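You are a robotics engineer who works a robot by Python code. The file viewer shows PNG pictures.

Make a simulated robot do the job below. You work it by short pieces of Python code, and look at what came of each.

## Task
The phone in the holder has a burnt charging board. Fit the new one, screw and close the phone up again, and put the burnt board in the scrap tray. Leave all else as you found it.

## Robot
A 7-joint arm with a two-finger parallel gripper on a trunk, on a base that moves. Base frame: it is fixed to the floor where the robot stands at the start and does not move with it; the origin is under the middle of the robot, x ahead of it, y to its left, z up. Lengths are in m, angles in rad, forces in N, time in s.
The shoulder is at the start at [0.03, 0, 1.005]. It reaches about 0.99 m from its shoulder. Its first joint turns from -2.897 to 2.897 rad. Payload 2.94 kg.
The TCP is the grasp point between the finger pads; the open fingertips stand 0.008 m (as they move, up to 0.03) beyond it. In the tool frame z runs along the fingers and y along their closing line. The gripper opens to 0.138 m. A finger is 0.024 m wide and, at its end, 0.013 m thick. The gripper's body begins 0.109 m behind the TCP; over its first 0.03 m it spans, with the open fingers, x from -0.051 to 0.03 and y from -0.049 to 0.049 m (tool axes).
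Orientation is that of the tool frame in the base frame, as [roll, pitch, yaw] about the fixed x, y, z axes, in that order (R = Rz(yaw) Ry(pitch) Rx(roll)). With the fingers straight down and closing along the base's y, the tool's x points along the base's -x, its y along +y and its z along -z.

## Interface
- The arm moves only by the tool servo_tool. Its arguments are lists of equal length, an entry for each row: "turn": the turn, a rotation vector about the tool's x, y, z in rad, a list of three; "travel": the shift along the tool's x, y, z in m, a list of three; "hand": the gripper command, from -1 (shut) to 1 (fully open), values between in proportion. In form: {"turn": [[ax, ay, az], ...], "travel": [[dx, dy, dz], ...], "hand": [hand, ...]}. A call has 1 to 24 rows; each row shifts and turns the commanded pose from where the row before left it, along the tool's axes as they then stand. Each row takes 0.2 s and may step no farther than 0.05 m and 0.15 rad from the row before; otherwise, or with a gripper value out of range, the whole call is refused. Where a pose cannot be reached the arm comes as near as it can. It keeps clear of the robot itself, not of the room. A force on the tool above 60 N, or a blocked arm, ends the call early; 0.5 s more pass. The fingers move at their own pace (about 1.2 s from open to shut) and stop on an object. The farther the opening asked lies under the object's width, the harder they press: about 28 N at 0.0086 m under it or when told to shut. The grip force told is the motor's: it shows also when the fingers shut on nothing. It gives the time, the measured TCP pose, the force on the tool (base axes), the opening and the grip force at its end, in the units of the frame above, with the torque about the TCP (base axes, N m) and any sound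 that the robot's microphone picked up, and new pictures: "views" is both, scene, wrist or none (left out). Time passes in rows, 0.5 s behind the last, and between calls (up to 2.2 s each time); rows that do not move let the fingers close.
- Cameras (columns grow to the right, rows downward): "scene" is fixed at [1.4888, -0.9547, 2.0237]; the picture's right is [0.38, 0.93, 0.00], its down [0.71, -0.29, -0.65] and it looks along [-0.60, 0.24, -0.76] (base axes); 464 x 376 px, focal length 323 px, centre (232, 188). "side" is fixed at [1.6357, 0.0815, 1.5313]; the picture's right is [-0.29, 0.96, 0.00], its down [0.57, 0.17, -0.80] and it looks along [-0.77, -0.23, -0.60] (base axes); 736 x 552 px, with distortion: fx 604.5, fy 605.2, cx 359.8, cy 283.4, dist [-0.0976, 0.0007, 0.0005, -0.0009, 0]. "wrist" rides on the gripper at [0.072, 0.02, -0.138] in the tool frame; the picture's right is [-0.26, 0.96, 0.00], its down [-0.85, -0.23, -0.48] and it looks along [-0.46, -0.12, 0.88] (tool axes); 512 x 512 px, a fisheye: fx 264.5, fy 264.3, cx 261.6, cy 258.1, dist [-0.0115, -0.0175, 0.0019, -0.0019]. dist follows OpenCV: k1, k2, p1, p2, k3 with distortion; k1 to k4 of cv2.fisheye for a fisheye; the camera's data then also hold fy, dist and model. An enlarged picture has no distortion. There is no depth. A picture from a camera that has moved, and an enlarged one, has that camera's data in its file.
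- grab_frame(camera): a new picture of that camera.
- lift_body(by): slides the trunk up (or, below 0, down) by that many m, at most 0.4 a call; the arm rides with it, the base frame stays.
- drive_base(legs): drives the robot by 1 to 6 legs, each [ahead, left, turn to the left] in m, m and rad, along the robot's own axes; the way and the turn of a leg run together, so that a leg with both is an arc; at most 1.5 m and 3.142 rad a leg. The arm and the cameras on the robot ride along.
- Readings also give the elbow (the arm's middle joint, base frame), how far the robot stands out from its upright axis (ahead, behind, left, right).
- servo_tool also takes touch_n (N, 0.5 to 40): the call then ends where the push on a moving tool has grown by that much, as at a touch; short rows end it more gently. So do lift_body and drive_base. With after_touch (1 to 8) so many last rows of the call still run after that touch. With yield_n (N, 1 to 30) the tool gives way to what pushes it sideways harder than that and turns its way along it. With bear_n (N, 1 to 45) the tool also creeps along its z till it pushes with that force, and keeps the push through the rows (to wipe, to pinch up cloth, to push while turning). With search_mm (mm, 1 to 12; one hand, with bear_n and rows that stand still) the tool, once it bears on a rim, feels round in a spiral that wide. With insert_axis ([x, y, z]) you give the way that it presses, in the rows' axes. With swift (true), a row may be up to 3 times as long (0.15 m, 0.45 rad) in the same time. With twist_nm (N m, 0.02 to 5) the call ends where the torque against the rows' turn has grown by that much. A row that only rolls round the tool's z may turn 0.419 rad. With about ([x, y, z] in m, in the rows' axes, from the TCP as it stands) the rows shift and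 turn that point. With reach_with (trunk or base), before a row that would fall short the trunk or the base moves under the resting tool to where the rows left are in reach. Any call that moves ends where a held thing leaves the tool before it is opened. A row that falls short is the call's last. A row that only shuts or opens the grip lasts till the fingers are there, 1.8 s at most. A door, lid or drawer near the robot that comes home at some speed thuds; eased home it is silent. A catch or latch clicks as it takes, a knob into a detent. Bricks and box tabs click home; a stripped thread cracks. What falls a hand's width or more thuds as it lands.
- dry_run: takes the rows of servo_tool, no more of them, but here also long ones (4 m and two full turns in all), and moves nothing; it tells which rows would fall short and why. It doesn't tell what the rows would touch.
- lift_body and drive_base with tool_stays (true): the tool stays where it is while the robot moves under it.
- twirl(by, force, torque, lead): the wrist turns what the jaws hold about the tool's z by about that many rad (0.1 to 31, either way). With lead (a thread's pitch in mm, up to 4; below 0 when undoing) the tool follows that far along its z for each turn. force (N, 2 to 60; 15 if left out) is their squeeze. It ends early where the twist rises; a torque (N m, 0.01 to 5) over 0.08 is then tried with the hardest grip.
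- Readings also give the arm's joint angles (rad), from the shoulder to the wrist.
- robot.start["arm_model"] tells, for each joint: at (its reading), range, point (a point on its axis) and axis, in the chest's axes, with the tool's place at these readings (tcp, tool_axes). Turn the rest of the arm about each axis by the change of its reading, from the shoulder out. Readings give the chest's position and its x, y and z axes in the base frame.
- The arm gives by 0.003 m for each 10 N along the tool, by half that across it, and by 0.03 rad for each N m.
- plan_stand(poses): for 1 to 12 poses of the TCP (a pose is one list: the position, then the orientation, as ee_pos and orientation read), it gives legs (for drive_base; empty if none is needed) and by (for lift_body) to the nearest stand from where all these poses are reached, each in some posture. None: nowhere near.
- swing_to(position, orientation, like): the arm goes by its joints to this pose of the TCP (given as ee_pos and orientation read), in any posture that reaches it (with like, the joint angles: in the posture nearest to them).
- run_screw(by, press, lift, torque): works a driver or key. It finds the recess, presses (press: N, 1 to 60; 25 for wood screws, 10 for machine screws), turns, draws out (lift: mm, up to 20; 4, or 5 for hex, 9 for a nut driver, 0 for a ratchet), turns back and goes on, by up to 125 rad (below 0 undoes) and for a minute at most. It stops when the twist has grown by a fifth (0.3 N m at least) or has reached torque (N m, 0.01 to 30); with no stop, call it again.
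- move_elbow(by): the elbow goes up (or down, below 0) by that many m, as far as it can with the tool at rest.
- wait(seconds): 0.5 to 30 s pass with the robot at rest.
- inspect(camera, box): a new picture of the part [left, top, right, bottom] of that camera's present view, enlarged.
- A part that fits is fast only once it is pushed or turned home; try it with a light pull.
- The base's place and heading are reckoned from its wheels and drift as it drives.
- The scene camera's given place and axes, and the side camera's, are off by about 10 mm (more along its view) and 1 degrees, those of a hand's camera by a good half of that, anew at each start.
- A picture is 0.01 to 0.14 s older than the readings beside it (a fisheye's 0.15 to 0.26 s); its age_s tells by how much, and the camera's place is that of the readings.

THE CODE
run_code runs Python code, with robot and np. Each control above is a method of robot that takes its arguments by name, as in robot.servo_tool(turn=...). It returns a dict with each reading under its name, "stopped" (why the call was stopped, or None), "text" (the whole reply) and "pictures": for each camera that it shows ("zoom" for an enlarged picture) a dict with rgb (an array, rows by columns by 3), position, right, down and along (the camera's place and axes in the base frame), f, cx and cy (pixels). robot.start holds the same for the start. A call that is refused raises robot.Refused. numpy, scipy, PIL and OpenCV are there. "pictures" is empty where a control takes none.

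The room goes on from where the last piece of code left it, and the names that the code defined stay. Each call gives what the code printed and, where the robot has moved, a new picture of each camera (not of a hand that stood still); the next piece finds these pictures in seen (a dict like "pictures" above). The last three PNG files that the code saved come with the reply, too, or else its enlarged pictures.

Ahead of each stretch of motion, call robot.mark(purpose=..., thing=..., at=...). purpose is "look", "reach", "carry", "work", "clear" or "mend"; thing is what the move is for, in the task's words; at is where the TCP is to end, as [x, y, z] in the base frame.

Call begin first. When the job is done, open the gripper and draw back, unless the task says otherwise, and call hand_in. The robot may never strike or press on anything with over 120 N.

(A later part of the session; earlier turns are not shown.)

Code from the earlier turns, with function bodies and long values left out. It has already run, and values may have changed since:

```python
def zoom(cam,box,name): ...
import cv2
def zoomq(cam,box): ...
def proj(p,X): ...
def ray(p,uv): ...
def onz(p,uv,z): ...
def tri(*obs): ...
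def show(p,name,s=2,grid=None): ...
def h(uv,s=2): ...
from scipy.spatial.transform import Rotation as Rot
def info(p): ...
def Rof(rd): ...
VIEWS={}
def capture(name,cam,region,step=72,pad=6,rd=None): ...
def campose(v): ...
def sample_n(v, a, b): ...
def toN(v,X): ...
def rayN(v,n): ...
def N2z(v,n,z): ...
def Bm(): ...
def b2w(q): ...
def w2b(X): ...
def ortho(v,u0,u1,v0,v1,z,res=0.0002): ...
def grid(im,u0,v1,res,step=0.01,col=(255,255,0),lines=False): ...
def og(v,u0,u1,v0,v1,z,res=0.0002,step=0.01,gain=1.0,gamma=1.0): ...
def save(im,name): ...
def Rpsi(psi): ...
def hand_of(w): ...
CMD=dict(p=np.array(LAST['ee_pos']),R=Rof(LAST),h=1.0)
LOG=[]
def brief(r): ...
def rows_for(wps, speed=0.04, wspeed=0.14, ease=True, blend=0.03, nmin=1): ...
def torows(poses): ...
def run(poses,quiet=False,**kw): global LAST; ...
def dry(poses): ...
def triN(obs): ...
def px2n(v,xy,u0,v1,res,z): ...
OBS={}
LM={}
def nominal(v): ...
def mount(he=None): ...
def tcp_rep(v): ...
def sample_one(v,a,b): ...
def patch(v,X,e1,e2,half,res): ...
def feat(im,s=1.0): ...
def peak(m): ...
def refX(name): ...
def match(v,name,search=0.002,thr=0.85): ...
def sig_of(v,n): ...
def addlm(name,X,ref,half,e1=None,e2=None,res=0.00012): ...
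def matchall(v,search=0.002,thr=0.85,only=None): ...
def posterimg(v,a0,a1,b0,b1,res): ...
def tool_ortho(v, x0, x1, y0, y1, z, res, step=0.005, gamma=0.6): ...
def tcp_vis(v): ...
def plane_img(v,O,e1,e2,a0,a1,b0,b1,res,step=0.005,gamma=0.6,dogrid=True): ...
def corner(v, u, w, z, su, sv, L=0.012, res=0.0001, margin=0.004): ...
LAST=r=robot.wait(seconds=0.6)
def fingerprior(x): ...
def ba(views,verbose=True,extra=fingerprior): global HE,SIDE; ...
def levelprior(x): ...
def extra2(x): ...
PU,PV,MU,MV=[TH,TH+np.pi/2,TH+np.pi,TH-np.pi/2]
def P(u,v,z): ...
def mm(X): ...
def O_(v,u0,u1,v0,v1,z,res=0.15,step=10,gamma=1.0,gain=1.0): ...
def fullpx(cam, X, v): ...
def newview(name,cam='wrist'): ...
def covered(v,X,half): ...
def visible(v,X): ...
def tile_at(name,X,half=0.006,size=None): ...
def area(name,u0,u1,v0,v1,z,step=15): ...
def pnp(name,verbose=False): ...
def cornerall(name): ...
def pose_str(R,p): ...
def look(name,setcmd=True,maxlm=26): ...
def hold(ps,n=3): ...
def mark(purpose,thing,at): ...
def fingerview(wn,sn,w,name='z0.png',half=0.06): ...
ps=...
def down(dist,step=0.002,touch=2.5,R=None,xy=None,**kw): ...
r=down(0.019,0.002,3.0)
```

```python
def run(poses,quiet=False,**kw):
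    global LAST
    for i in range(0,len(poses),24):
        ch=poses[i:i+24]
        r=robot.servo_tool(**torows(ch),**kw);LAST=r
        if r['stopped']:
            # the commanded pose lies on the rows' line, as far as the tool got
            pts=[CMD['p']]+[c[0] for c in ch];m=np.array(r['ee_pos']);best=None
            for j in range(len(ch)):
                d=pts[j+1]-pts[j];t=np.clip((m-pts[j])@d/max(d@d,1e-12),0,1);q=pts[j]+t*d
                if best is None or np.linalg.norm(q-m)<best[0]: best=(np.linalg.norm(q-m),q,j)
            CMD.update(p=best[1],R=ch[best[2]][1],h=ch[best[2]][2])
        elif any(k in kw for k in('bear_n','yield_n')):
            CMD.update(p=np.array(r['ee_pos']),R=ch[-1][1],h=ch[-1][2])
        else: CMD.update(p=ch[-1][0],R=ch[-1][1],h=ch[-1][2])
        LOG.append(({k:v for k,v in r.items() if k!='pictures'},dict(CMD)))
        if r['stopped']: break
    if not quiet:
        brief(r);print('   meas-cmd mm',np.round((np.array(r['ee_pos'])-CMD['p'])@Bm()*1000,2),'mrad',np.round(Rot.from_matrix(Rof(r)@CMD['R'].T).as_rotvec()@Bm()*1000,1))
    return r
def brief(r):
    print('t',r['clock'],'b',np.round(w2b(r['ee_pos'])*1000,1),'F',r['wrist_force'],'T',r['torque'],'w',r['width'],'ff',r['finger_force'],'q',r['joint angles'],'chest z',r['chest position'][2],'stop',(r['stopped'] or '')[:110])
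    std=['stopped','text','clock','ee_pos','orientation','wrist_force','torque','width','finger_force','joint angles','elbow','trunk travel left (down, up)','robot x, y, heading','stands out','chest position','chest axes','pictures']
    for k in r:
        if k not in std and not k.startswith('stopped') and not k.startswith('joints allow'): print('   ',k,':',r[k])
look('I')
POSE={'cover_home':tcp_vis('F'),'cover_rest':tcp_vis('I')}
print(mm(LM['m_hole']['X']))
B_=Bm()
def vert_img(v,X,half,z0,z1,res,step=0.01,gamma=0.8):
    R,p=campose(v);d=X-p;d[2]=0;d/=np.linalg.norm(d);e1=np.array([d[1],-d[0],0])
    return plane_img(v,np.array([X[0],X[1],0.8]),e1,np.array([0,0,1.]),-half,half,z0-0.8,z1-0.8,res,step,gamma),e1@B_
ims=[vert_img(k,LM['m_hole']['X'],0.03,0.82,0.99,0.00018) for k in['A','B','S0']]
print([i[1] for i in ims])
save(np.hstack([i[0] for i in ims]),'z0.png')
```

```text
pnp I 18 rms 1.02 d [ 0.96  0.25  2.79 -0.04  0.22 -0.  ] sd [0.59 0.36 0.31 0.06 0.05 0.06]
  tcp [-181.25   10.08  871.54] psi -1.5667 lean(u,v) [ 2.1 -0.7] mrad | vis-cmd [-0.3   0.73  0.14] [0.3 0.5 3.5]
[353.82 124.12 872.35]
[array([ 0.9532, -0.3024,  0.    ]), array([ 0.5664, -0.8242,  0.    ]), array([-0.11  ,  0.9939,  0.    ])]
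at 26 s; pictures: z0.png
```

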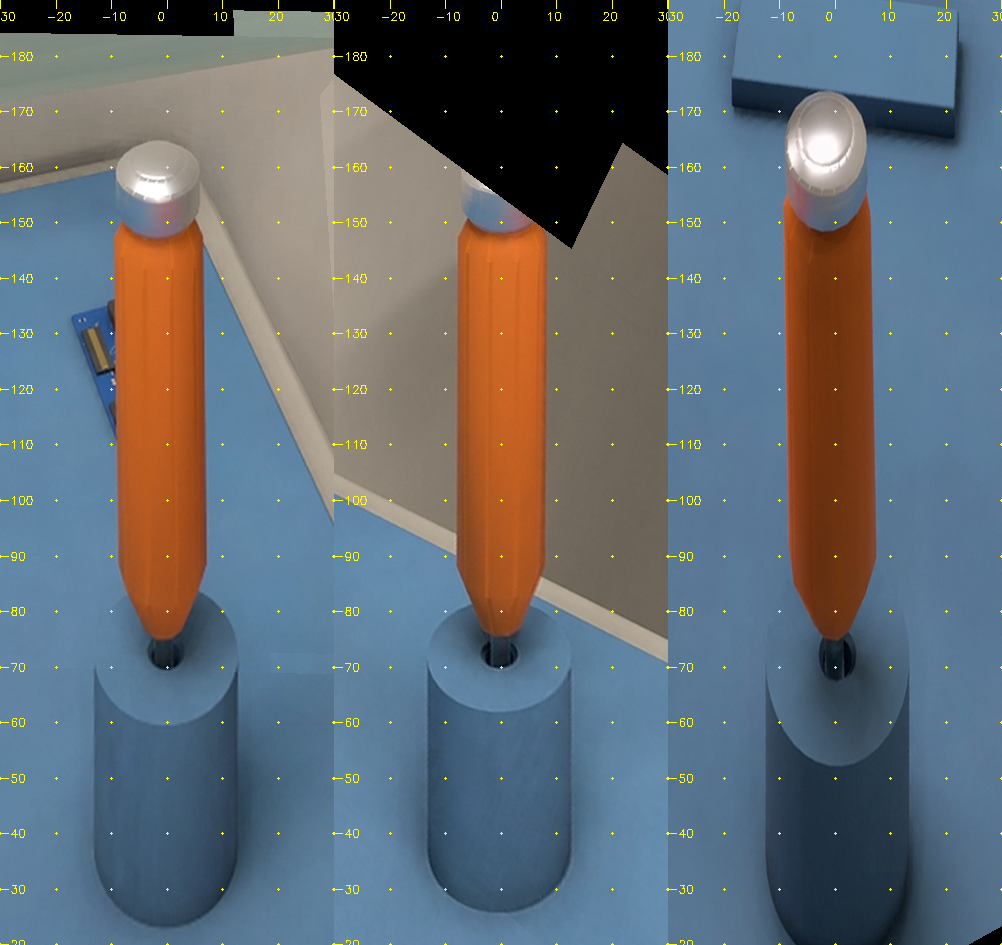

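```python
area('I',-85,80,-40,40,858)
mark('clear','back cover',P(-181,10,905))
p0,R0=CMD['p'].copy(),CMD['R']
r=run([(p0,R0,hand_of(0.092))]*2,quiet=True)
mark('reach','screwdriver',P(352,123,932))
ps=rows_for([(P(-181,10,935),Rpsi(MV),hand_of(0.092)),(P(60,45,1010),Rpsi(MV),hand_of(0.06)),(P(335,118,1025),Rpsi(MV),hand_of(0.036)),(P(352,122.8,1006),Rpsi(MV),hand_of(0.034))],speed=0.045,blend=0.04)
print(len(ps));dry(ps)
r=run(hold(ps,2))
look('J',maxlm=20)
X=P(352,123,950)
for z in(840,880,920,955): tile_at('J',P(352,123,z),0.015)
newview('S_J','side');area('S_J',-90,90,-40,40,856);area('S_J',-225,-140,-75,95,846)
for z in(840,880,920,955,985): tile_at('S_J',P(352,123,z),0.015)
ims=[vert_img(k,P(353.7,124.5,0),0.03,0.82,0.99,0.00018) for k in['J','S_J']];print([i[1] for i in ims])
save(np.hstack([i[0] for i in ims]),'z0.png')
```

```text
16
every row is in reach
t 30.4 b [ 351.8  122.  1003.9] F [-0.1, 0.0, -0.2] T [-0.05, -0.01, -0.02] w 0.0341 ff 0.0 q [0.349, 0.536, -0.176, 1.199, 0.093, 1.417, -0.555] chest z 1.0046 stop 
    mean force : [0.3, 0.44, -0.51]
   meas-cmd mm [-0.2  -0.79 -2.1 ] mrad [ 0.   0.6 -5.4]
 pnp J 5 rms 0.67 d [-1.23  1.05  3.   -1.62  1.92  0.74] sd [2.02 2.63 0.84 0.52 0.46 0.48]
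  tcp [ 350.21  123.77 1004.2 ] psi -1.5738 lean(u,v) [-2.8 -2.2] mrad | vis-cmd [-1.79  0.97 -1.8 ] [-2.2  2.8 -3. ]
[array([ 0.9574, -0.2888,  0.    ]), array([-0.1091,  0.994 ,  0.    ])]
at 30 s; pictures: scene, wrist, side, z0.png
```

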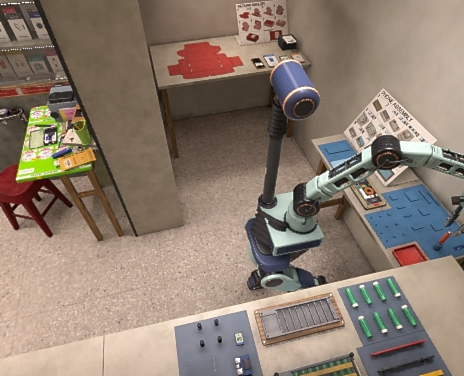

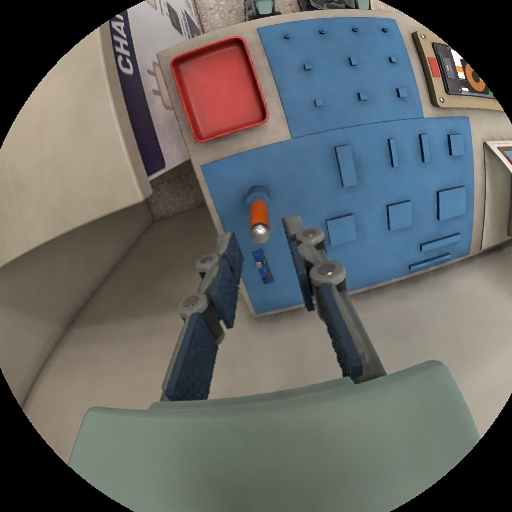

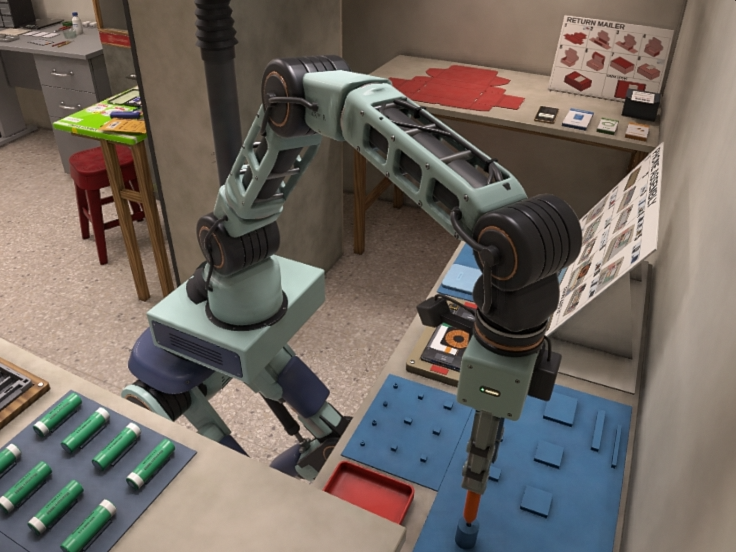

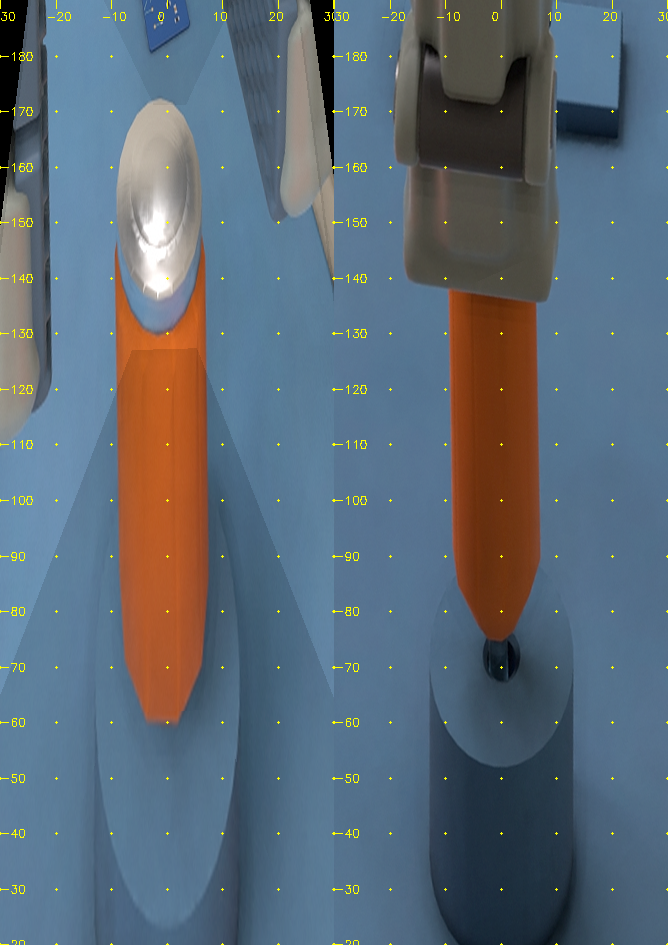

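```python
area('J',40,300,-60,290,843,step=20);area('J',360,395,190,255,838)
save(O_('J',130,300,-70,50,843.2,0.15),'z0.png')
save(O_('J',40,300,80,300,843.2,0.22),'z1.png')
save(np.hstack([O_(k,355,400,185,260,838.5,0.08,5) for k in('J','B')]),'z2.png')
```

```text
at 30 s; pictures: z0.png, z1.png, z2.png
```

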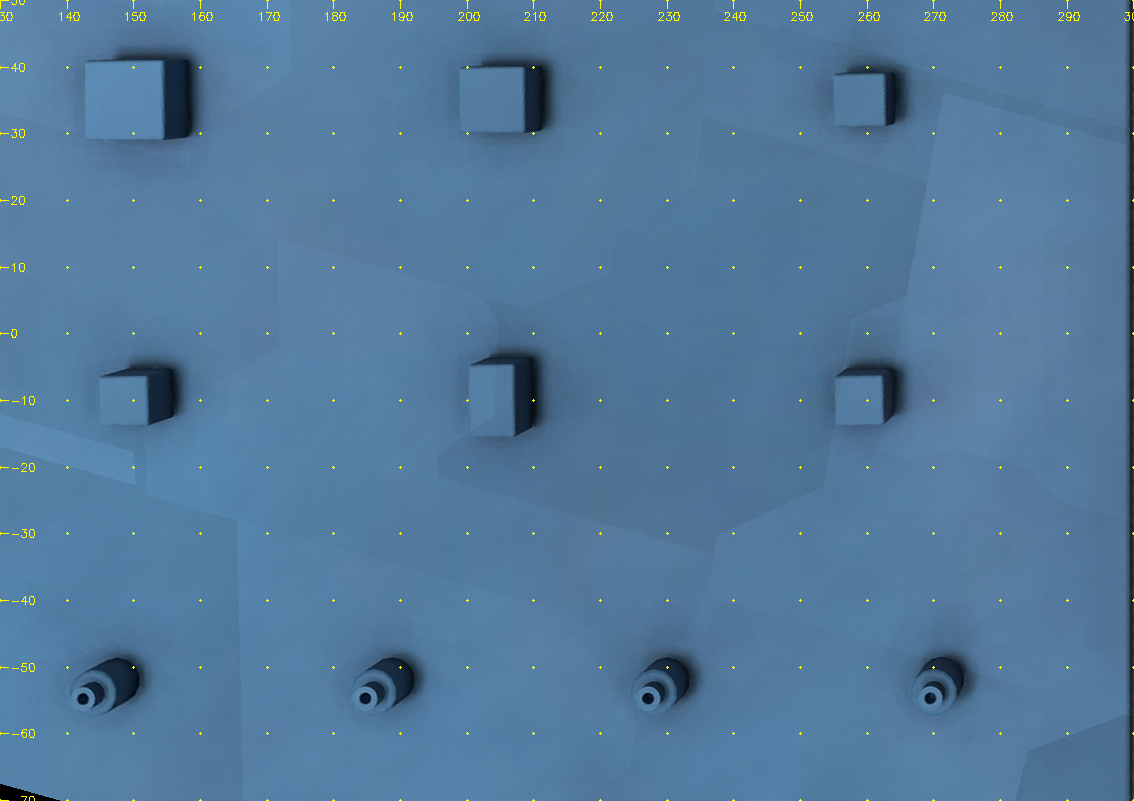

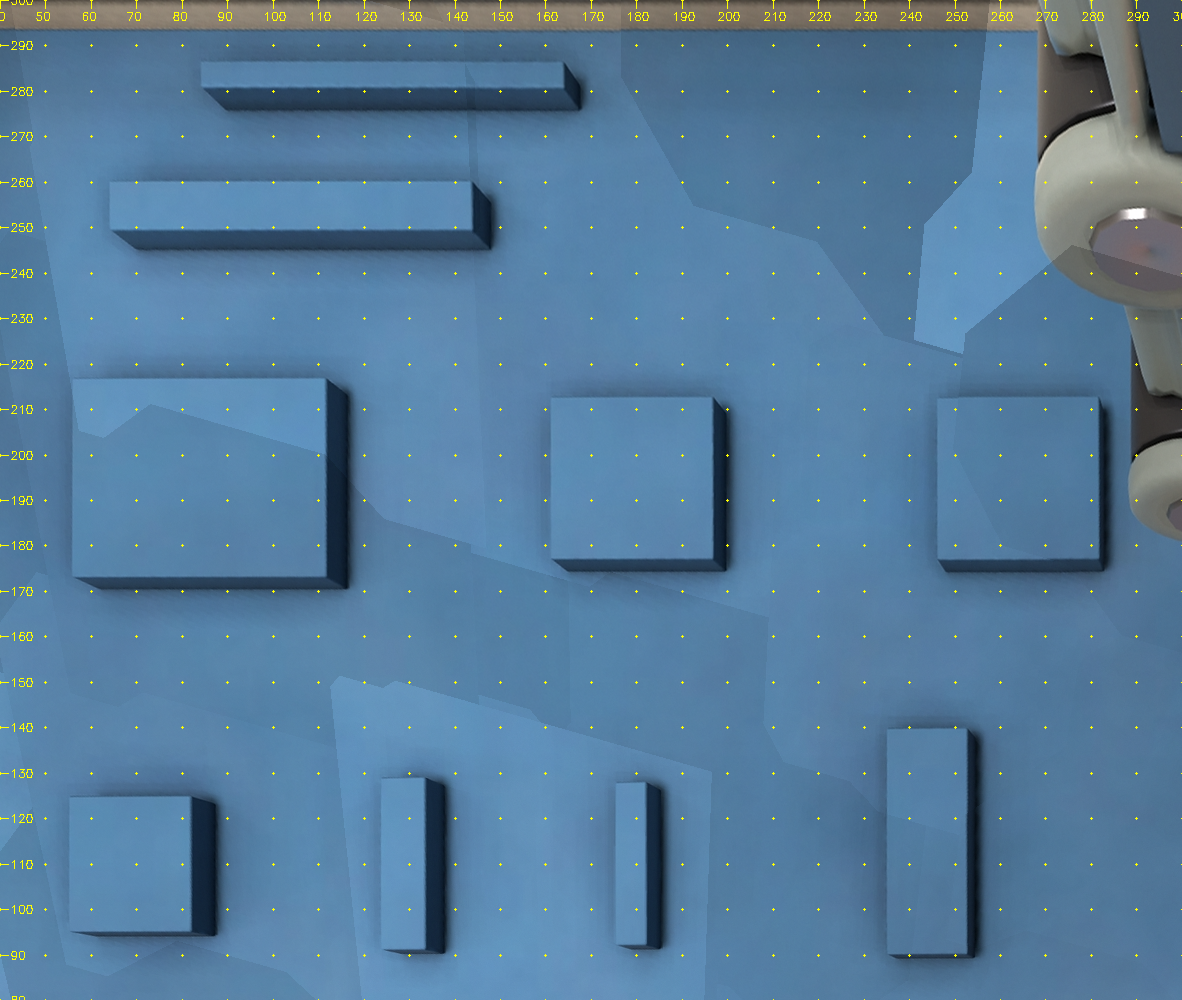

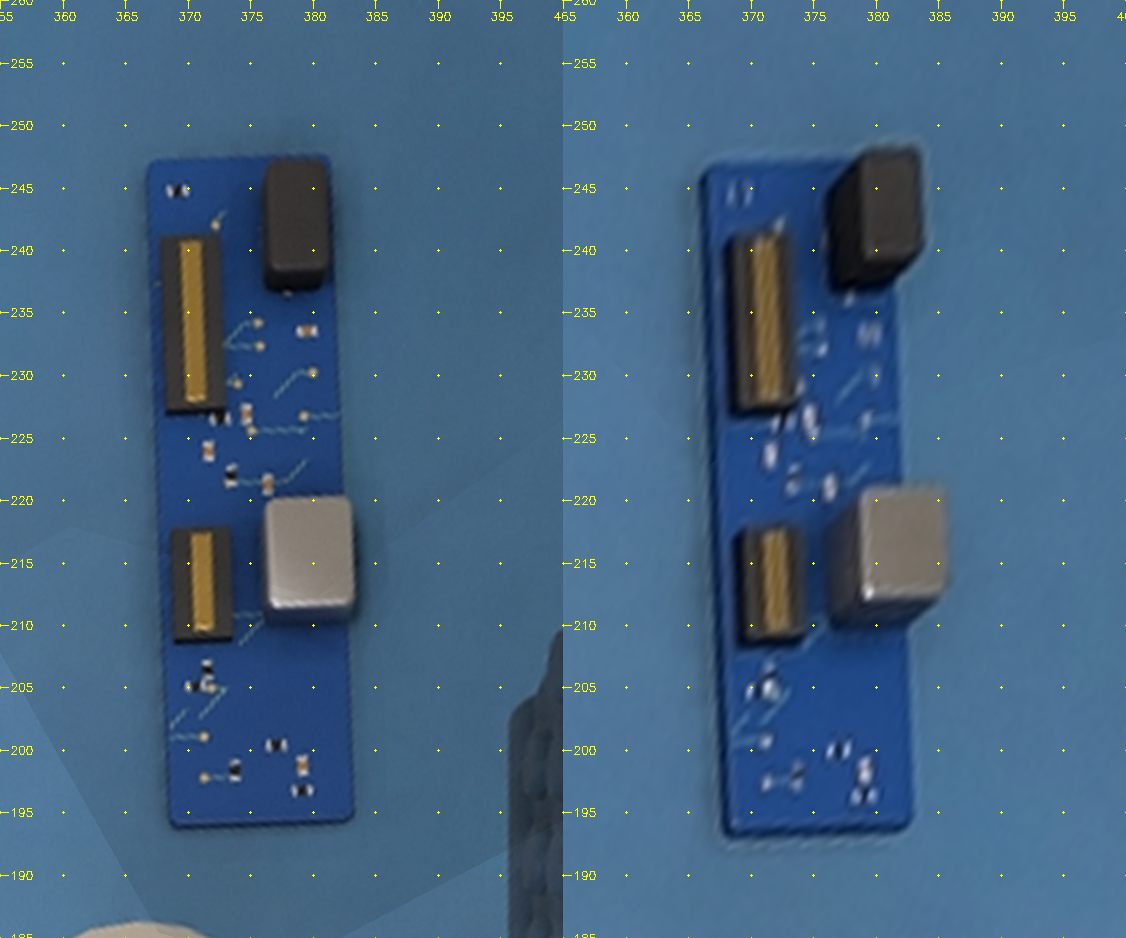

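```python
from scipy.sparse import lil_matrix
ZP=843.2
PED={'mb':(55.4,82,95,125),'cb':(123.8,133.6,91.2,129),'st':(175.4,182.2,92.2,128),'sub':(235.2,252.8,90.2,139.8),'bat':(56,111.8,173.2,217),'sq1':(161.2,196.8,177.2,212.8),'sq2':(246.2,281.8,177,212.6),'cw':(64.2,143.8,249.6,260.2),'cn':(84.2,163.8,281,286.5),
's1':(142.8,154.5,29.3,41),'s2':(198.9,208.6,30.3,40),'s3':(255,262.7,31.2,39),'s4':(145,152.2,-13.6,-6.4),'s5':(200.4,207.1,-15.4,-4.7),'s6':(255.2,262.4,-13.6,-6.4),'far':(-331,-281,-51,69)}
def edge1(prof,k,thr=0.012):
    # prof: log-brightness from outside (index 0) to inside; edge nearest to 0 where it gets brighter inward
    g=np.gradient(cv2.GaussianBlur(prof[None].astype(np.float32),(0,0),1.2)[0])
    w=np.abs(k)<0.0011
    j=np.argmax(np.where(w,g,-9))
    if g[j]<thr or j<3 or j>len(g)-4 or g[j]<g[j-1] or g[j]<g[j+1]: return None
    return k[j]+(k[1]-k[0])*(g[j-1]-g[j+1])/(2*(g[j-1]-2*g[j]+g[j+1]))
def pcorner(v,X,su,sv,L):
    B_=Bm();res=0.0001;k=np.arange(-0.0018,L,res);U,V=np.meshgrid(k,k)
    n=toN(v,X+U[...,None]*su*B_[:,0]+V[...,None]*sv*B_[:,1])
    im=sample_one(v,n[...,0],n[...,1]).astype(float)
    if (im.sum(2)==0).any(): return None
    i0=int(0.003/res);top=im[i0:,i0:].reshape(-1,3);ref=np.median(top,0)
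    if not(ref[2]>ref[0]*1.3 and ref[2]>100) or top.std(0).max()>6: return None
    g=np.log(im.mean(2)+12)
    a=edge1(g[i0:].mean(0),k);b=edge1(g[:,i0:].mean(1),k)
    if a is None or b is None: return None
    return toN(v,X+a*su*B_[:,0]+b*sv*B_[:,1])
def posthole(v,X,search=0.001):
    B_=Bm();res=0.00005;k=np.arange(-44,45)*res;U,V=np.meshgrid(k,k);r=np.hypot(U,V)
    im=feat(patch(v,X,B_[:,0],B_[:,1],44*res+search,res),1.5)
    gx=cv2.Sobel(im,cv2.CV_32F,1,0);gy=cv2.Sobel(im,cv2.CV_32F,0,1);mg=np.hypot(gx,gy);s=np.minimum(mg,0.15)/np.maximum(mg,1e-6)
    w=np.exp(-((r-0.00082)/0.00012)**2)-np.exp(-((r-0.00176)/0.00012)**2)*0.6
    m=cv2.matchTemplate(gx*s,(w*U/np.maximum(r,1e-9)).astype(np.float32),cv2.TM_CCORR)+cv2.matchTemplate(gy*s,(w*V/np.maximum(r,1e-9)).astype(np.float32),cv2.TM_CCORR)
    d,sc=peak(m);sc/=np.abs(w).sum()*0.15
    if d is None or sc<0.55: return None
    return toN(v,X+B_[:,0]*d[0]*res-B_[:,1]*d[1]*res)
for n,(u0,u1,v0,v1) in PED.items():
    L=min(0.008,(u1-u0)/1000-0.0012,(v1-v0)/1000-0.0012)
    for i,(u,w,su,sv) in enumerate([(u0,v0,1,1),(u1,v1,-1,-1),(u0,v1,1,-1),(u1,v0,-1,1)]):
        if i>=2 and n[0]=='s' and len(n)==2 and n!='st': continue
        LM['k_%s%d'%(n,i)]=dict(X=P(u,w,ZP),pc=(su,sv,L),half=0.007)
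for i in range(4):
    l=LM['post%d'%(i+1)];l.pop('ref',None);l['post']=True;l['half']=0.003
    for k in [k for k in OBS if k[1]=='post%d'%(i+1)]: del OBS[k]
def cornerall(name):
    v=VIEWS[name]
    for n,l in LM.items():
        if l.get('off') or not('corner' in l or 'pc' in l or 'post' in l): continue
        if v['cam']=='wrist' and not visible(v,l['X']): continue
        q=w2b(l['X'])
        o=corner(name,q[0],q[1],q[2],*l['corner']) if 'corner' in l else pcorner(name,l['X'],*l['pc']) if 'pc' in l else posthole(name,l['X'])
        if o is not None: OBS[(name,n)]=(o,sig_of(name,o)*(2 if 'corner' in l else 1.3))
        else: OBS.pop((name,n),None)
GAUGE={n:LM[n]['X'].copy() for n in('tri','CA','ME','RA','ND','tabR1','tabR2')}
def ba2(views,verbose=True):
    # map refinement; mount fixed, gauge held by the holder, mats and pads level
    cnt={}
    for (k,n) in OBS:
        if k in views and not n.startswith('m_'): cnt[n]=cnt.get(n,0)+1
    names=[n for n in LM if cnt.get(n,0)>=2 and not LM[n].get('bad')];ix={n:i for i,n in enumerate(names)};iv={k:i for i,k in enumerate(views)}
    ob=[(iv[k],ix[n],o[0],o[1]) for (k,n),o in OBS.items() if k in iv and n in ix]
    vi=np.array([o[0] for o in ob]);li=np.array([o[1] for o in ob]);N=np.array([o[2] for o in ob]);sg=np.array([o[3] for o in ob])
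    R0=np.array([campose(k)[0] for k in views]);p0=np.array([campose(k)[1] for k in views]);X0=np.array([LM[n]['X'] for n in names]);nv=len(views)
    gi=[ix[n] for n in GAUGE if n in ix];GX=np.array([GAUGE[n] for n in GAUGE if n in ix])
    groups=[[ix[n] for n in names if 'corner' in LM[n]],[ix[n] for n in names if 'pc' in LM[n]],[ix[n] for n in names if 'post' in LM[n]]]
    def un(x):
        d=x[:6*nv].reshape(-1,6);return Rot.from_rotvec(d[:,:3]).as_matrix()@R0,p0+d[:,3:],X0+x[6*nv:-3].reshape(-1,3)
    zg=np.array([X0[g,2].mean() for g in groups])
    def f(x,raw=False):
        R,p,X=un(x);Y=np.einsum('ni,nij->nj',X[li]-p[vi],R[vi]);e=(Y[:,:2]/Y[:,2:]-N)/sg[:,None]
        if raw: return np.linalg.norm(e,axis=1)
        e=e/np.sqrt(np.sqrt(1+(e**2).sum(1,keepdims=True)/2))
        return np.r_[e.ravel(),((X[gi]-GX)/0.0003).ravel(),np.concatenate([(X[g,2]-zg[j]-x[-3+j])/0.0001 for j,g in enumerate(groups)]),x/0.003]
    x=np.zeros(6*nv+3*len(names)+3)
    for it in range(8):
        r0=f(x);J=np.empty((len(r0),len(x)))
        for j in range(len(x)):
            y=x.copy();y[j]+=1e-7;J[:,j]=(f(y)-r0)/1e-7
        dx=-np.linalg.solve(J.T@J,J.T@r0);x+=dx
        if np.abs(dx).max()<1e-5: break
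    R,p,X=un(x)
    for k in views: VIEWS[k]['Rt'],VIEWS[k]['pt']=R[iv[k]],p[iv[k]]
    for k,v in VIEWS.items():
        if v['cam']=='side' and 'S0' in iv: v['Rt'],v['pt']=R[iv['S0']],p[iv['S0']]
    for n in names: LM[n]['X']=X[ix[n]]
    e=f(x,True)
    if verbose:
        for k in views: print(k,(vi==iv[k]).sum(),'rms %.2f'%np.sqrt((e[vi==iv[k]]**2).mean()),'moved',np.round(x[6*iv[k]:6*iv[k]+6]*1000,2))
        print('z groups',(zg+x[-3:])*1000)
    bad=[(views[a],names[b]) for a,b,q in zip(vi,li,e) if q>3.5]
    for k in bad: OBS.pop(k)
    return bad
VS=['A','B','C','D','E','F','G','H','I','J','S0']
for it in range(2):
    for k in VS: cornerall(k)
    print(ba2(VS,it==1))
ba2(VS,False)
for n in LM:
    if 'post' in LM[n] or 'corner' in LM[n] or n in GAUGE or n.startswith('tabL') or ('pc' in LM[n] and n[-1] in '01'): print(n,mm(LM[n]['X']),''.join(k for k in VS if (k,n) in OBS))
print(pose_str(*tcp_vis('J')))
```

```text
[('F', 'c7'), ('H', 'c8')]
A 57 rms 0.48 moved [ 0.12 -0.1  -0.04 -0.04 -0.05  0.06]
B 84 rms 0.46 moved [-0.03 -0.12 -0.06 -0.01 -0.03  0.09]
C 44 rms 0.38 moved [-0.1  -0.18  0.   -0.01  0.    0.11]
D 42 rms 0.37 moved [ 0.04 -0.15 -0.03 -0.   -0.03  0.08]
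E 22 rms 0.46 moved [ 0.01 -0.17 -0.03 -0.   -0.02  0.1 ]
F 20 rms 3.24 moved [ 0.04 -0.14 -0.03 -0.   -0.03  0.09]
G 20 rms 0.31 moved [-0.03 -0.15 -0.02 -0.   -0.02  0.1 ]
H 25 rms 3.97 moved [ 0.63  0.06  0.09  0.13 -0.13 -0.04]
I 24 rms 0.53 moved [ 0.63 -0.05  0.01  0.09 -0.12 -0.04]
J 53 rms 0.37 moved [ 0.32 -0.39 -0.1  -0.14 -0.17  0.12]
S0 88 rms 0.53 moved [ 0.18 -0.15 -0.11 -0.22 -0.26  0.09]
z groups [837.2143 844.2239 846.102 ]
[('F', 'c7'), ('H', 'c8')]
tri [-78.61 -47.43 850.5 ] ABCDEFGHIS0
CA [-63.56 -47.36 850.51] ABCDEFGHIS0
ME [-51.52 -47.37 850.52] ABCDEHIS0
RA [-41.47 -47.37 850.53] ABCDEHIS0
ND [-24.39 -47.36 850.54] ABHIS0
tabR1 [ 97.51  13.03 851.97] BCDEFG
tabR2 [ 97.56 -12.87 851.53] BCDEFGHI
post1 [144.45 -53.75 846.14] ABCDEFGS0
post2 [186.3  -53.71 846.13] ABS0
post3 [228.15 -53.77 846.14] ABJS0
post4 [270.   -53.81 846.14] ABJS0
c1 [119.69 -74.55 837.23] ABCDEFGS0
c2 [298.52 -74.73 837.25] ABJS0
c3 [ 30.07  70.37 837.27] ABCDEFGHIS0
c4 [ 30.2  298.6  837.24] BJS0
c5 [408.36  69.78 837.26] ABJ
c7 [-124.95  -77.47  837.23] ABCDEGHIS0
c8 [-124.88   95.39  837.24] ABCDEFIS0
tabL1 [-99.04  12.91 851.64] DEF
tabL2 [-99.11 -13.05 851.55] DEF
k_mb0 [ 56.45  94.8  844.22] BCDHIJ
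k_mb1 [ 82.99 124.57 844.22] BCDJS0
k_cb0 [124.62  90.84 844.28] BCDHIJS0
k_cb1 [134.28 128.48 844.25] CDJS0
k_st0 [175.97  91.83 844.27] ABJ
k_st1 [182.65 127.38 844.26] ABJS0
k_sub0 [235.22  89.8  844.28] ABJS0
k_sub1 [252.89 139.41 844.27] ABJS0
k_bat0 [ 56.92 172.48 844.24] BCDHIJS0
k_bat1 [112.43 216.21 844.24] ABCJS0
k_sq10 [161.55 176.54 844.26] AJS0
k_sq11 [197.15 212.21 844.25] AJS0
k_sq20 [246.23 176.49 844.24] ABJS0
k_sq21 [281.82 212.27 844.25] BJS0
k_cw0 [ 64.91 248.67 844.25] BCJS0
k_cw1 [144.45 259.58 844.25] AJS0
k_cn0 [ 84.91 280.06 844.26] BJS0
k_cn1 [164.38 285.89 844.26] JS0
k_s10 [143.54  29.07 844.29] BCDHIJS0
k_s11 [155.26  40.78 844.24] BCDJS0
k_s20 [199.34  30.11 844.27] ABJS0
k_s21 [209.06  39.79 844.24] ABJS0
k_s30 [255.17  31.06 844.27] ABJS0
k_s31 [262.89  38.75 844.26] ABJS0
k_s40 [145.77 -13.53 844.28] ABCDHJS0
k_s41 [153.    -6.32 844.25] ABCDJS0
k_s50 [200.84 -15.29 844.28] ABJS0
k_s51 [207.54  -4.61 844.27] ABJS0
k_s60 [255.39 -13.58 844.29] ABJS0
k_s61 [262.64  -6.35 844.28] ABJS0
k_far0 [-331.   -51.   843.2] 
k_far1 [-281.    69.   843.2] S0
tcp [ 349.66  122.93 1004.78] psi -1.5744 lean(u,v) [0.3 1.2] mrad
at 30 s; pictures: none, as the robot has not moved
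```

```python
def orange_mid(v,X,z):
    R,p=campose(v);d=X-p;d[2]=0;d/=np.linalg.norm(d);e1=np.array([d[1],-d[0],0])
    a=np.arange(-0.014,0.014,0.00005);zz=z+np.linspace(-0.002,0.002,9)
    Q=np.array([X[0],X[1],0])+a[None,:,None]*e1+zz[:,None,None]*np.array([0,0,1.])
    n=toN(v,Q);im=sample_one(v,n[...,0],n[...,1]).astype(float).mean(0)
    m=np.where(im[:,0]-im[:,2]>10)[0]
    return e1,(a[m[0]]+a[m[-1]])/2,a[m[-1]]-a[m[0]]
def driver_axis(views,X,zs):
    out=[]
    for z in zs:
        ms=[orange_mid(v,X,z) for v in views]
        d=np.linalg.lstsq(np.array([m[0][:2] for m in ms]),np.array([m[1] for m in ms]),rcond=None)[0]
        out.append(np.array([X[0]+d[0],X[1]+d[1],z]));print(mm(out[-1]),[round(m[2]*1000,1) for m in ms],[round((m[0][:2]@d-m[1])*1000,2) for m in ms])
    return out
ax=driver_axis(['J','S0','A','B'],P(352.5,123.3,0),[0.895,0.915,0.94])
dz=(ax[0]-ax[2]);dz/=np.linalg.norm(dz);print(dz@Bm())
def Rlean(psi,zdir):
    R=Rpsi(psi);a=np.cross(R[:,2],zdir);return Rot.from_rotvec(a).as_matrix()@R
CMD['R'],CMD['p']=tcp_vis('J')
Rg=Rlean(MV,dz);pg=ax[2]+dz*(0.94-0.932)/-dz[2];print(mm(pg))
mark('reach','screwdriver',pg)
ps=rows_for([(pg-dz*0.055,Rg,hand_of(0.032)),(pg,Rg,hand_of(0.026))],speed=0.02,blend=0.01)
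r=run(hold(ps,2))
look('K',maxlm=24)
print('target',pose_str(Rg,pg))
newview('S_K','side')
for z in(860,900,930): tile_at('S_K',P(352,123,z),0.015);tile_at('K',P(352,123,z),0.015)
fingerview('K','S_K',0.026,half=0.04)
```

```text
[352.66 123.02 895.  ] [np.float64(15.9), np.float64(15.8), np.float64(15.8), np.float64(26.1)] [np.float64(0.11), np.float64(-0.39), np.float64(0.19), np.float64(-0.58)]
[352.19 123.05 915.  ] [np.float64(15.9), np.float64(15.8), np.float64(16.0), np.float64(27.9)] [np.float64(-0.05), np.float64(0.04), np.float64(0.03), np.float64(0.05)]
[353.4  123.17 940.  ] [np.float64(16.1), np.float64(15.8), np.float64(22.5), np.float64(27.9)] [np.float64(1.45), np.float64(0.42), np.float64(-1.8), np.float64(0.65)]
[-0.0165 -0.0032 -0.9999]
[353.27 123.14 932.  ]
t 32.1 b [354.3 121.2 932.5] F [-0.2, 0.3, 0.2] T [-0.04, 0.0, 0.0] w 0.0263 ff 0.1 q [0.363, 0.581, -0.166, 1.332, 0.11, 1.253, -0.578] chest z 1.0046 stop 
    mean force : [0.26, 0.11, 0.03]
   meas-cmd mm [ 0.98 -1.97  0.5 ] mrad [-3.8  3.1 -4.4]
 pnp K 6 rms 0.28 d [ 0.44  1.65  2.11 -1.3   0.35 -0.4 ] sd [2.98 2.71 0.76 0.45 0.3  0.65]
  tcp [353.1  121.17 932.04] psi -1.5733 lean(u,v) [-21.   -7.2] mrad | vis-cmd [-0.17 -1.97  0.04] [-4.1  4.5 -2.6]
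target tcp [353.27 123.14 932.  ] psi -1.5708 lean(u,v) [-16.5  -3.2] mrad
at 32 s; pictures: scene, wrist, side, z0.png
```

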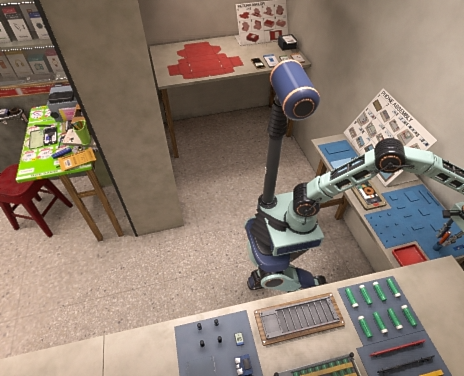

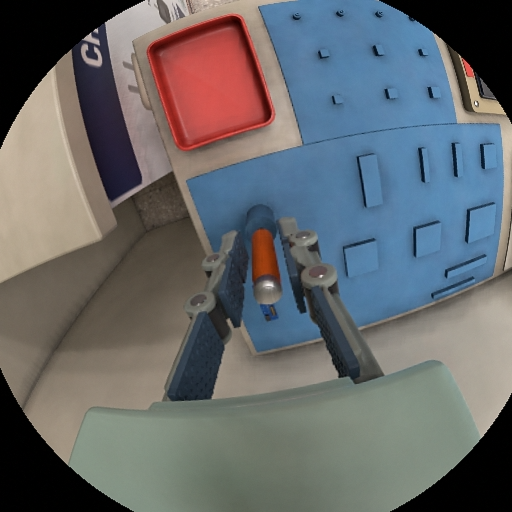

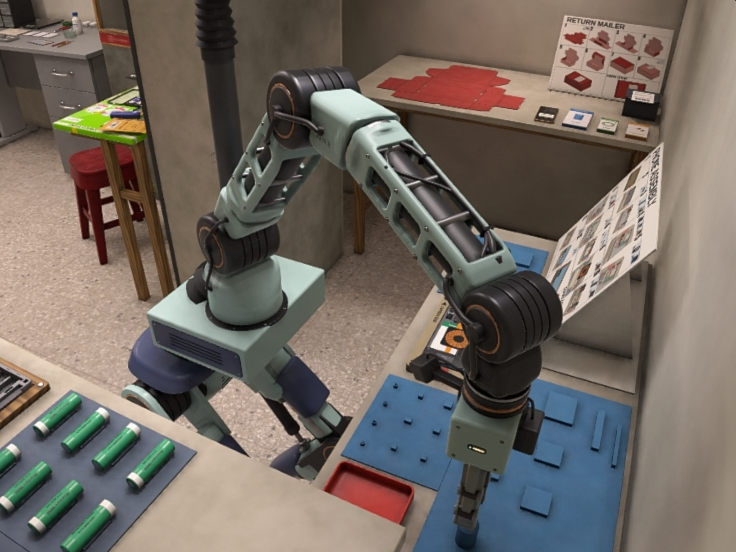

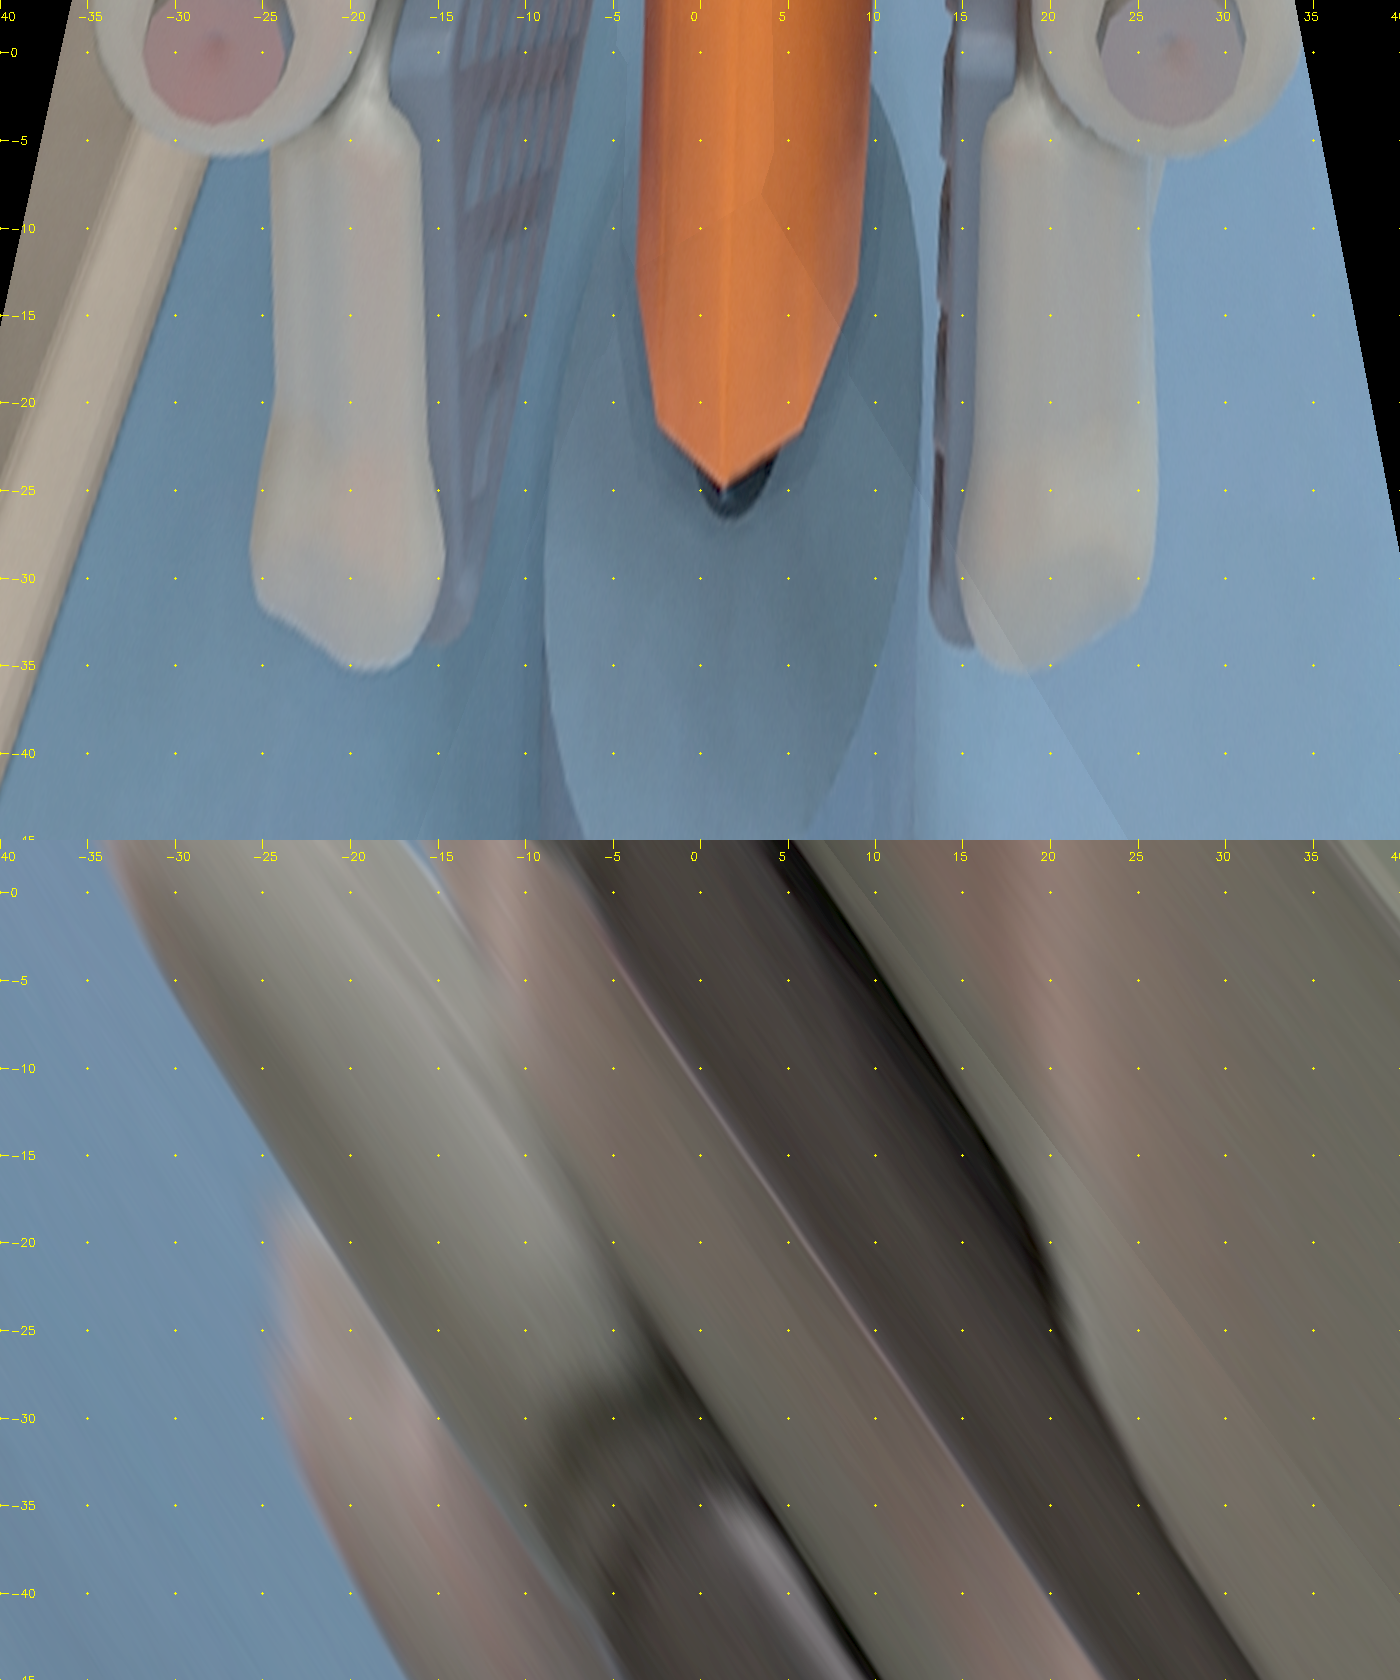

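```python
def look(name,setcmd=True,maxlm=30):
    for k in [k for k in OBS if k[0]==name]: del OBS[k]
    v=newview(name);R,p=campose(v)
    c=sorted([(np.linalg.norm(l['X']-p),n) for n,l in LM.items() if any(q in l for q in('ref','corner','pc','post')) and not l.get('off') and visible(v,l['X'])])
    for d,n in c[:maxlm]: tile_at(name,LM[n]['X'],LM[n].get('half',0.009)+0.003)
    relook(name)
    R,p=tcp_vis(name);v['cmd']=dict(CMD)
    print(' ',pose_str(R,p),'| vis-cmd',np.round((p-CMD['p'])@Bm()*1000,2),np.round(Rot.from_matrix(R@CMD['R'].T).as_rotvec()@Bm()*1000,1))
    if setcmd: CMD.update(p=p,R=R)
    return v
def relook(name):
    v=VIEWS[name]
    matchall(name,0.003,0.85,only=lambda n:visible(v,LM[n]['X']));cornerall(name);pnp(name)
    cornerall(name);pnp(name)
    matchall(name,0.001,0.88,only=lambda n:visible(v,LM[n]['X']));cornerall(name);pnp(name,True)
look('K')
def orange_mid(v,X,z):
    R,p=campose(v);d=X-p;d[2]=0;d/=np.linalg.norm(d);e1=np.array([d[1],-d[0],0])
    a=np.arange(-0.012,0.012,0.00005);zz=z+np.linspace(-0.002,0.002,9)
    Q=np.array([X[0],X[1],0])+a[None,:,None]*e1+zz[:,None,None]*np.array([0,0,1.])
    n=toN(v,Q);im=sample_one(v,n[...,0],n[...,1]).astype(float).mean(0)
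    m=np.where(im[:,0]>1.6*im[:,2])[0]
    return e1,(a[m[0]]+a[m[-1]])/2,a[m[-1]]-a[m[0]]
for z in(900,930): tile_at('K',P(352,123,z),0.015)
ax=driver_axis(['J','S0','A','B','K'],P(352.5,123.3,0),[0.897,0.915,0.938])
dz=(ax[0]-ax[2]);dz/=np.linalg.norm(dz);print(dz@Bm())
```

```text
pnp K 32 rms 0.54 d [ 0.31 -0.97  2.   -1.69  0.32  0.14] sd [0.81 0.8  0.37 0.08 0.12 0.13]
  tcp [352.72 121.08 932.58] psi -1.5735 lean(u,v) [-18.4  -7. ] mrad | vis-cmd [-0.38 -0.09  0.54] [ 0.3 -2.6 -0.1]
[352.62 123.35 897.  ] [np.float64(15.7), np.float64(15.6), np.float64(15.6), np.float64(16.1), np.float64(15.5)] [np.float64(-0.02), np.float64(-0.01), np.float64(0.05), np.float64(-0.02), np.float64(-0.02)]
[352.21 122.99 915.  ] [np.float64(15.8), np.float64(15.6), np.float64(15.7), np.float64(16.2), np.float64(15.7)] [np.float64(-0.04), np.float64(-0.02), np.float64(0.09), np.float64(-0.04), np.float64(-0.02)]
[351.76 122.59 938.  ] [np.float64(15.9), np.float64(15.6), np.float64(15.8), np.float64(16.3), np.float64(15.8)] [np.float64(0.02), np.float64(-0.02), np.float64(0.03), np.float64(-0.04), np.float64(-0.02)]
[ 0.0211  0.0185 -0.9996]
at 32 s; pictures: 490_zoom.png, 491_zoom.png, 492_zoom.png
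```

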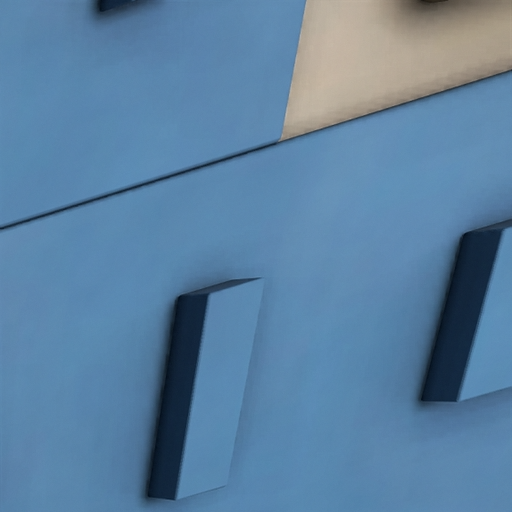

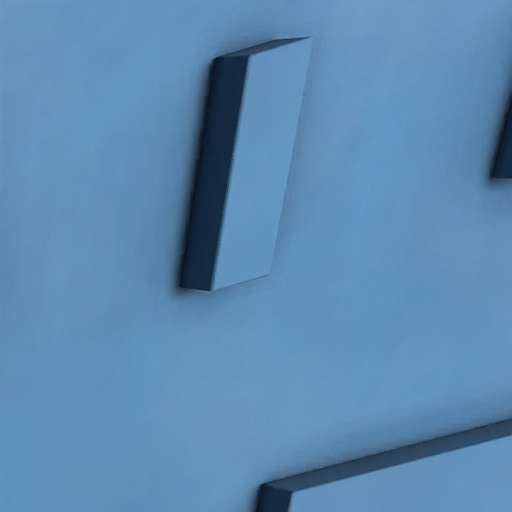

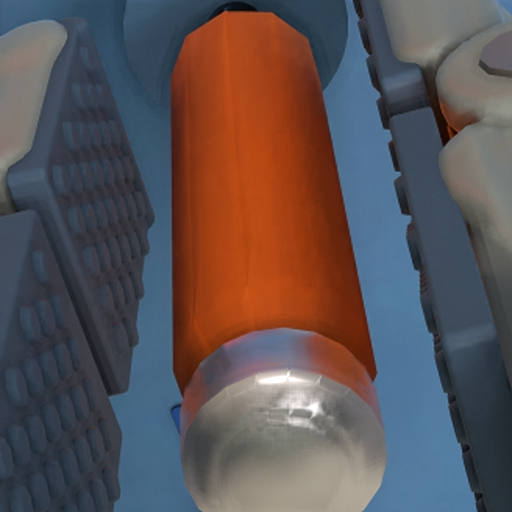

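```python
Rg=Rlean(MV,dz);pg=ax[2]+dz*(0.938-0.932)/-dz[2];print(pose_str(Rg,pg))
mark('reach','screwdriver',pg)
ps=rows_for([(pg,Rg,hand_of(0.022))],nmin=2)
ps+=[(pg,Rg,hand_of(0.022)),(pg,Rg,-1),(pg,Rg,-1),(pg,Rg,-1)]
r=run(ps)
look('L')
for z in(900,930): tile_at('L',P(352,123,z),0.015)
newview('S_L','side')
for z in(860,900): tile_at('S_L',P(352,123,z),0.015)
Rt,pt=tcp_vis('L')
for z in(0.897,0.915,0.938):
    X=pt+Rt[:,2]*(pt[2]-z);print(z,orange_mid('L',X,z)[1:])
save(np.hstack([vert_img(k,P(353.7,124.5,0),0.03,0.84,0.97,0.00015)[0] for k in['L','S_L']]),'z0.png')
```

```text
tcp [351.88 122.7  932.  ] psi -1.5706 lean(u,v) [21.1 18.5] mrad
t 34.0 b [354.7 121.1 932.2] F [0.1, 0.3, -0.2] T [0.01, 0.0, -0.02] w 0.0161 ff 27.5 q [0.342, 0.552, -0.173, 1.382, 0.087, 1.19, -0.567] chest z 1.0046 stop 
    mean force : [0.14, -0.36, -0.04]
   meas-cmd mm [ 2.78 -1.57  0.2 ] mrad [-1.5  0.5  2.4]
 pnp L 33 rms 0.54 d [ 0.95  0.56  2.81 -2.49  2.04  0.66] sd [0.83 0.7  0.35 0.08 0.12 0.13]
  tcp [351.97 122.63 932.44] psi -1.5651 lean(u,v) [20.7 17.6] mrad | vis-cmd [ 0.09 -0.07  0.44] [-1.1  0.4  5.5]
0.897 (np.float64(0.00104999999999992), np.float64(0.013799999999999915))
0.915 (np.float64(0.0005999999999999235), np.float64(0.01499999999999991))
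0.938 (np.float64(0.0006249999999999234), np.float64(0.015149999999999908))
at 34 s; pictures: scene, wrist, side, z0.png
```

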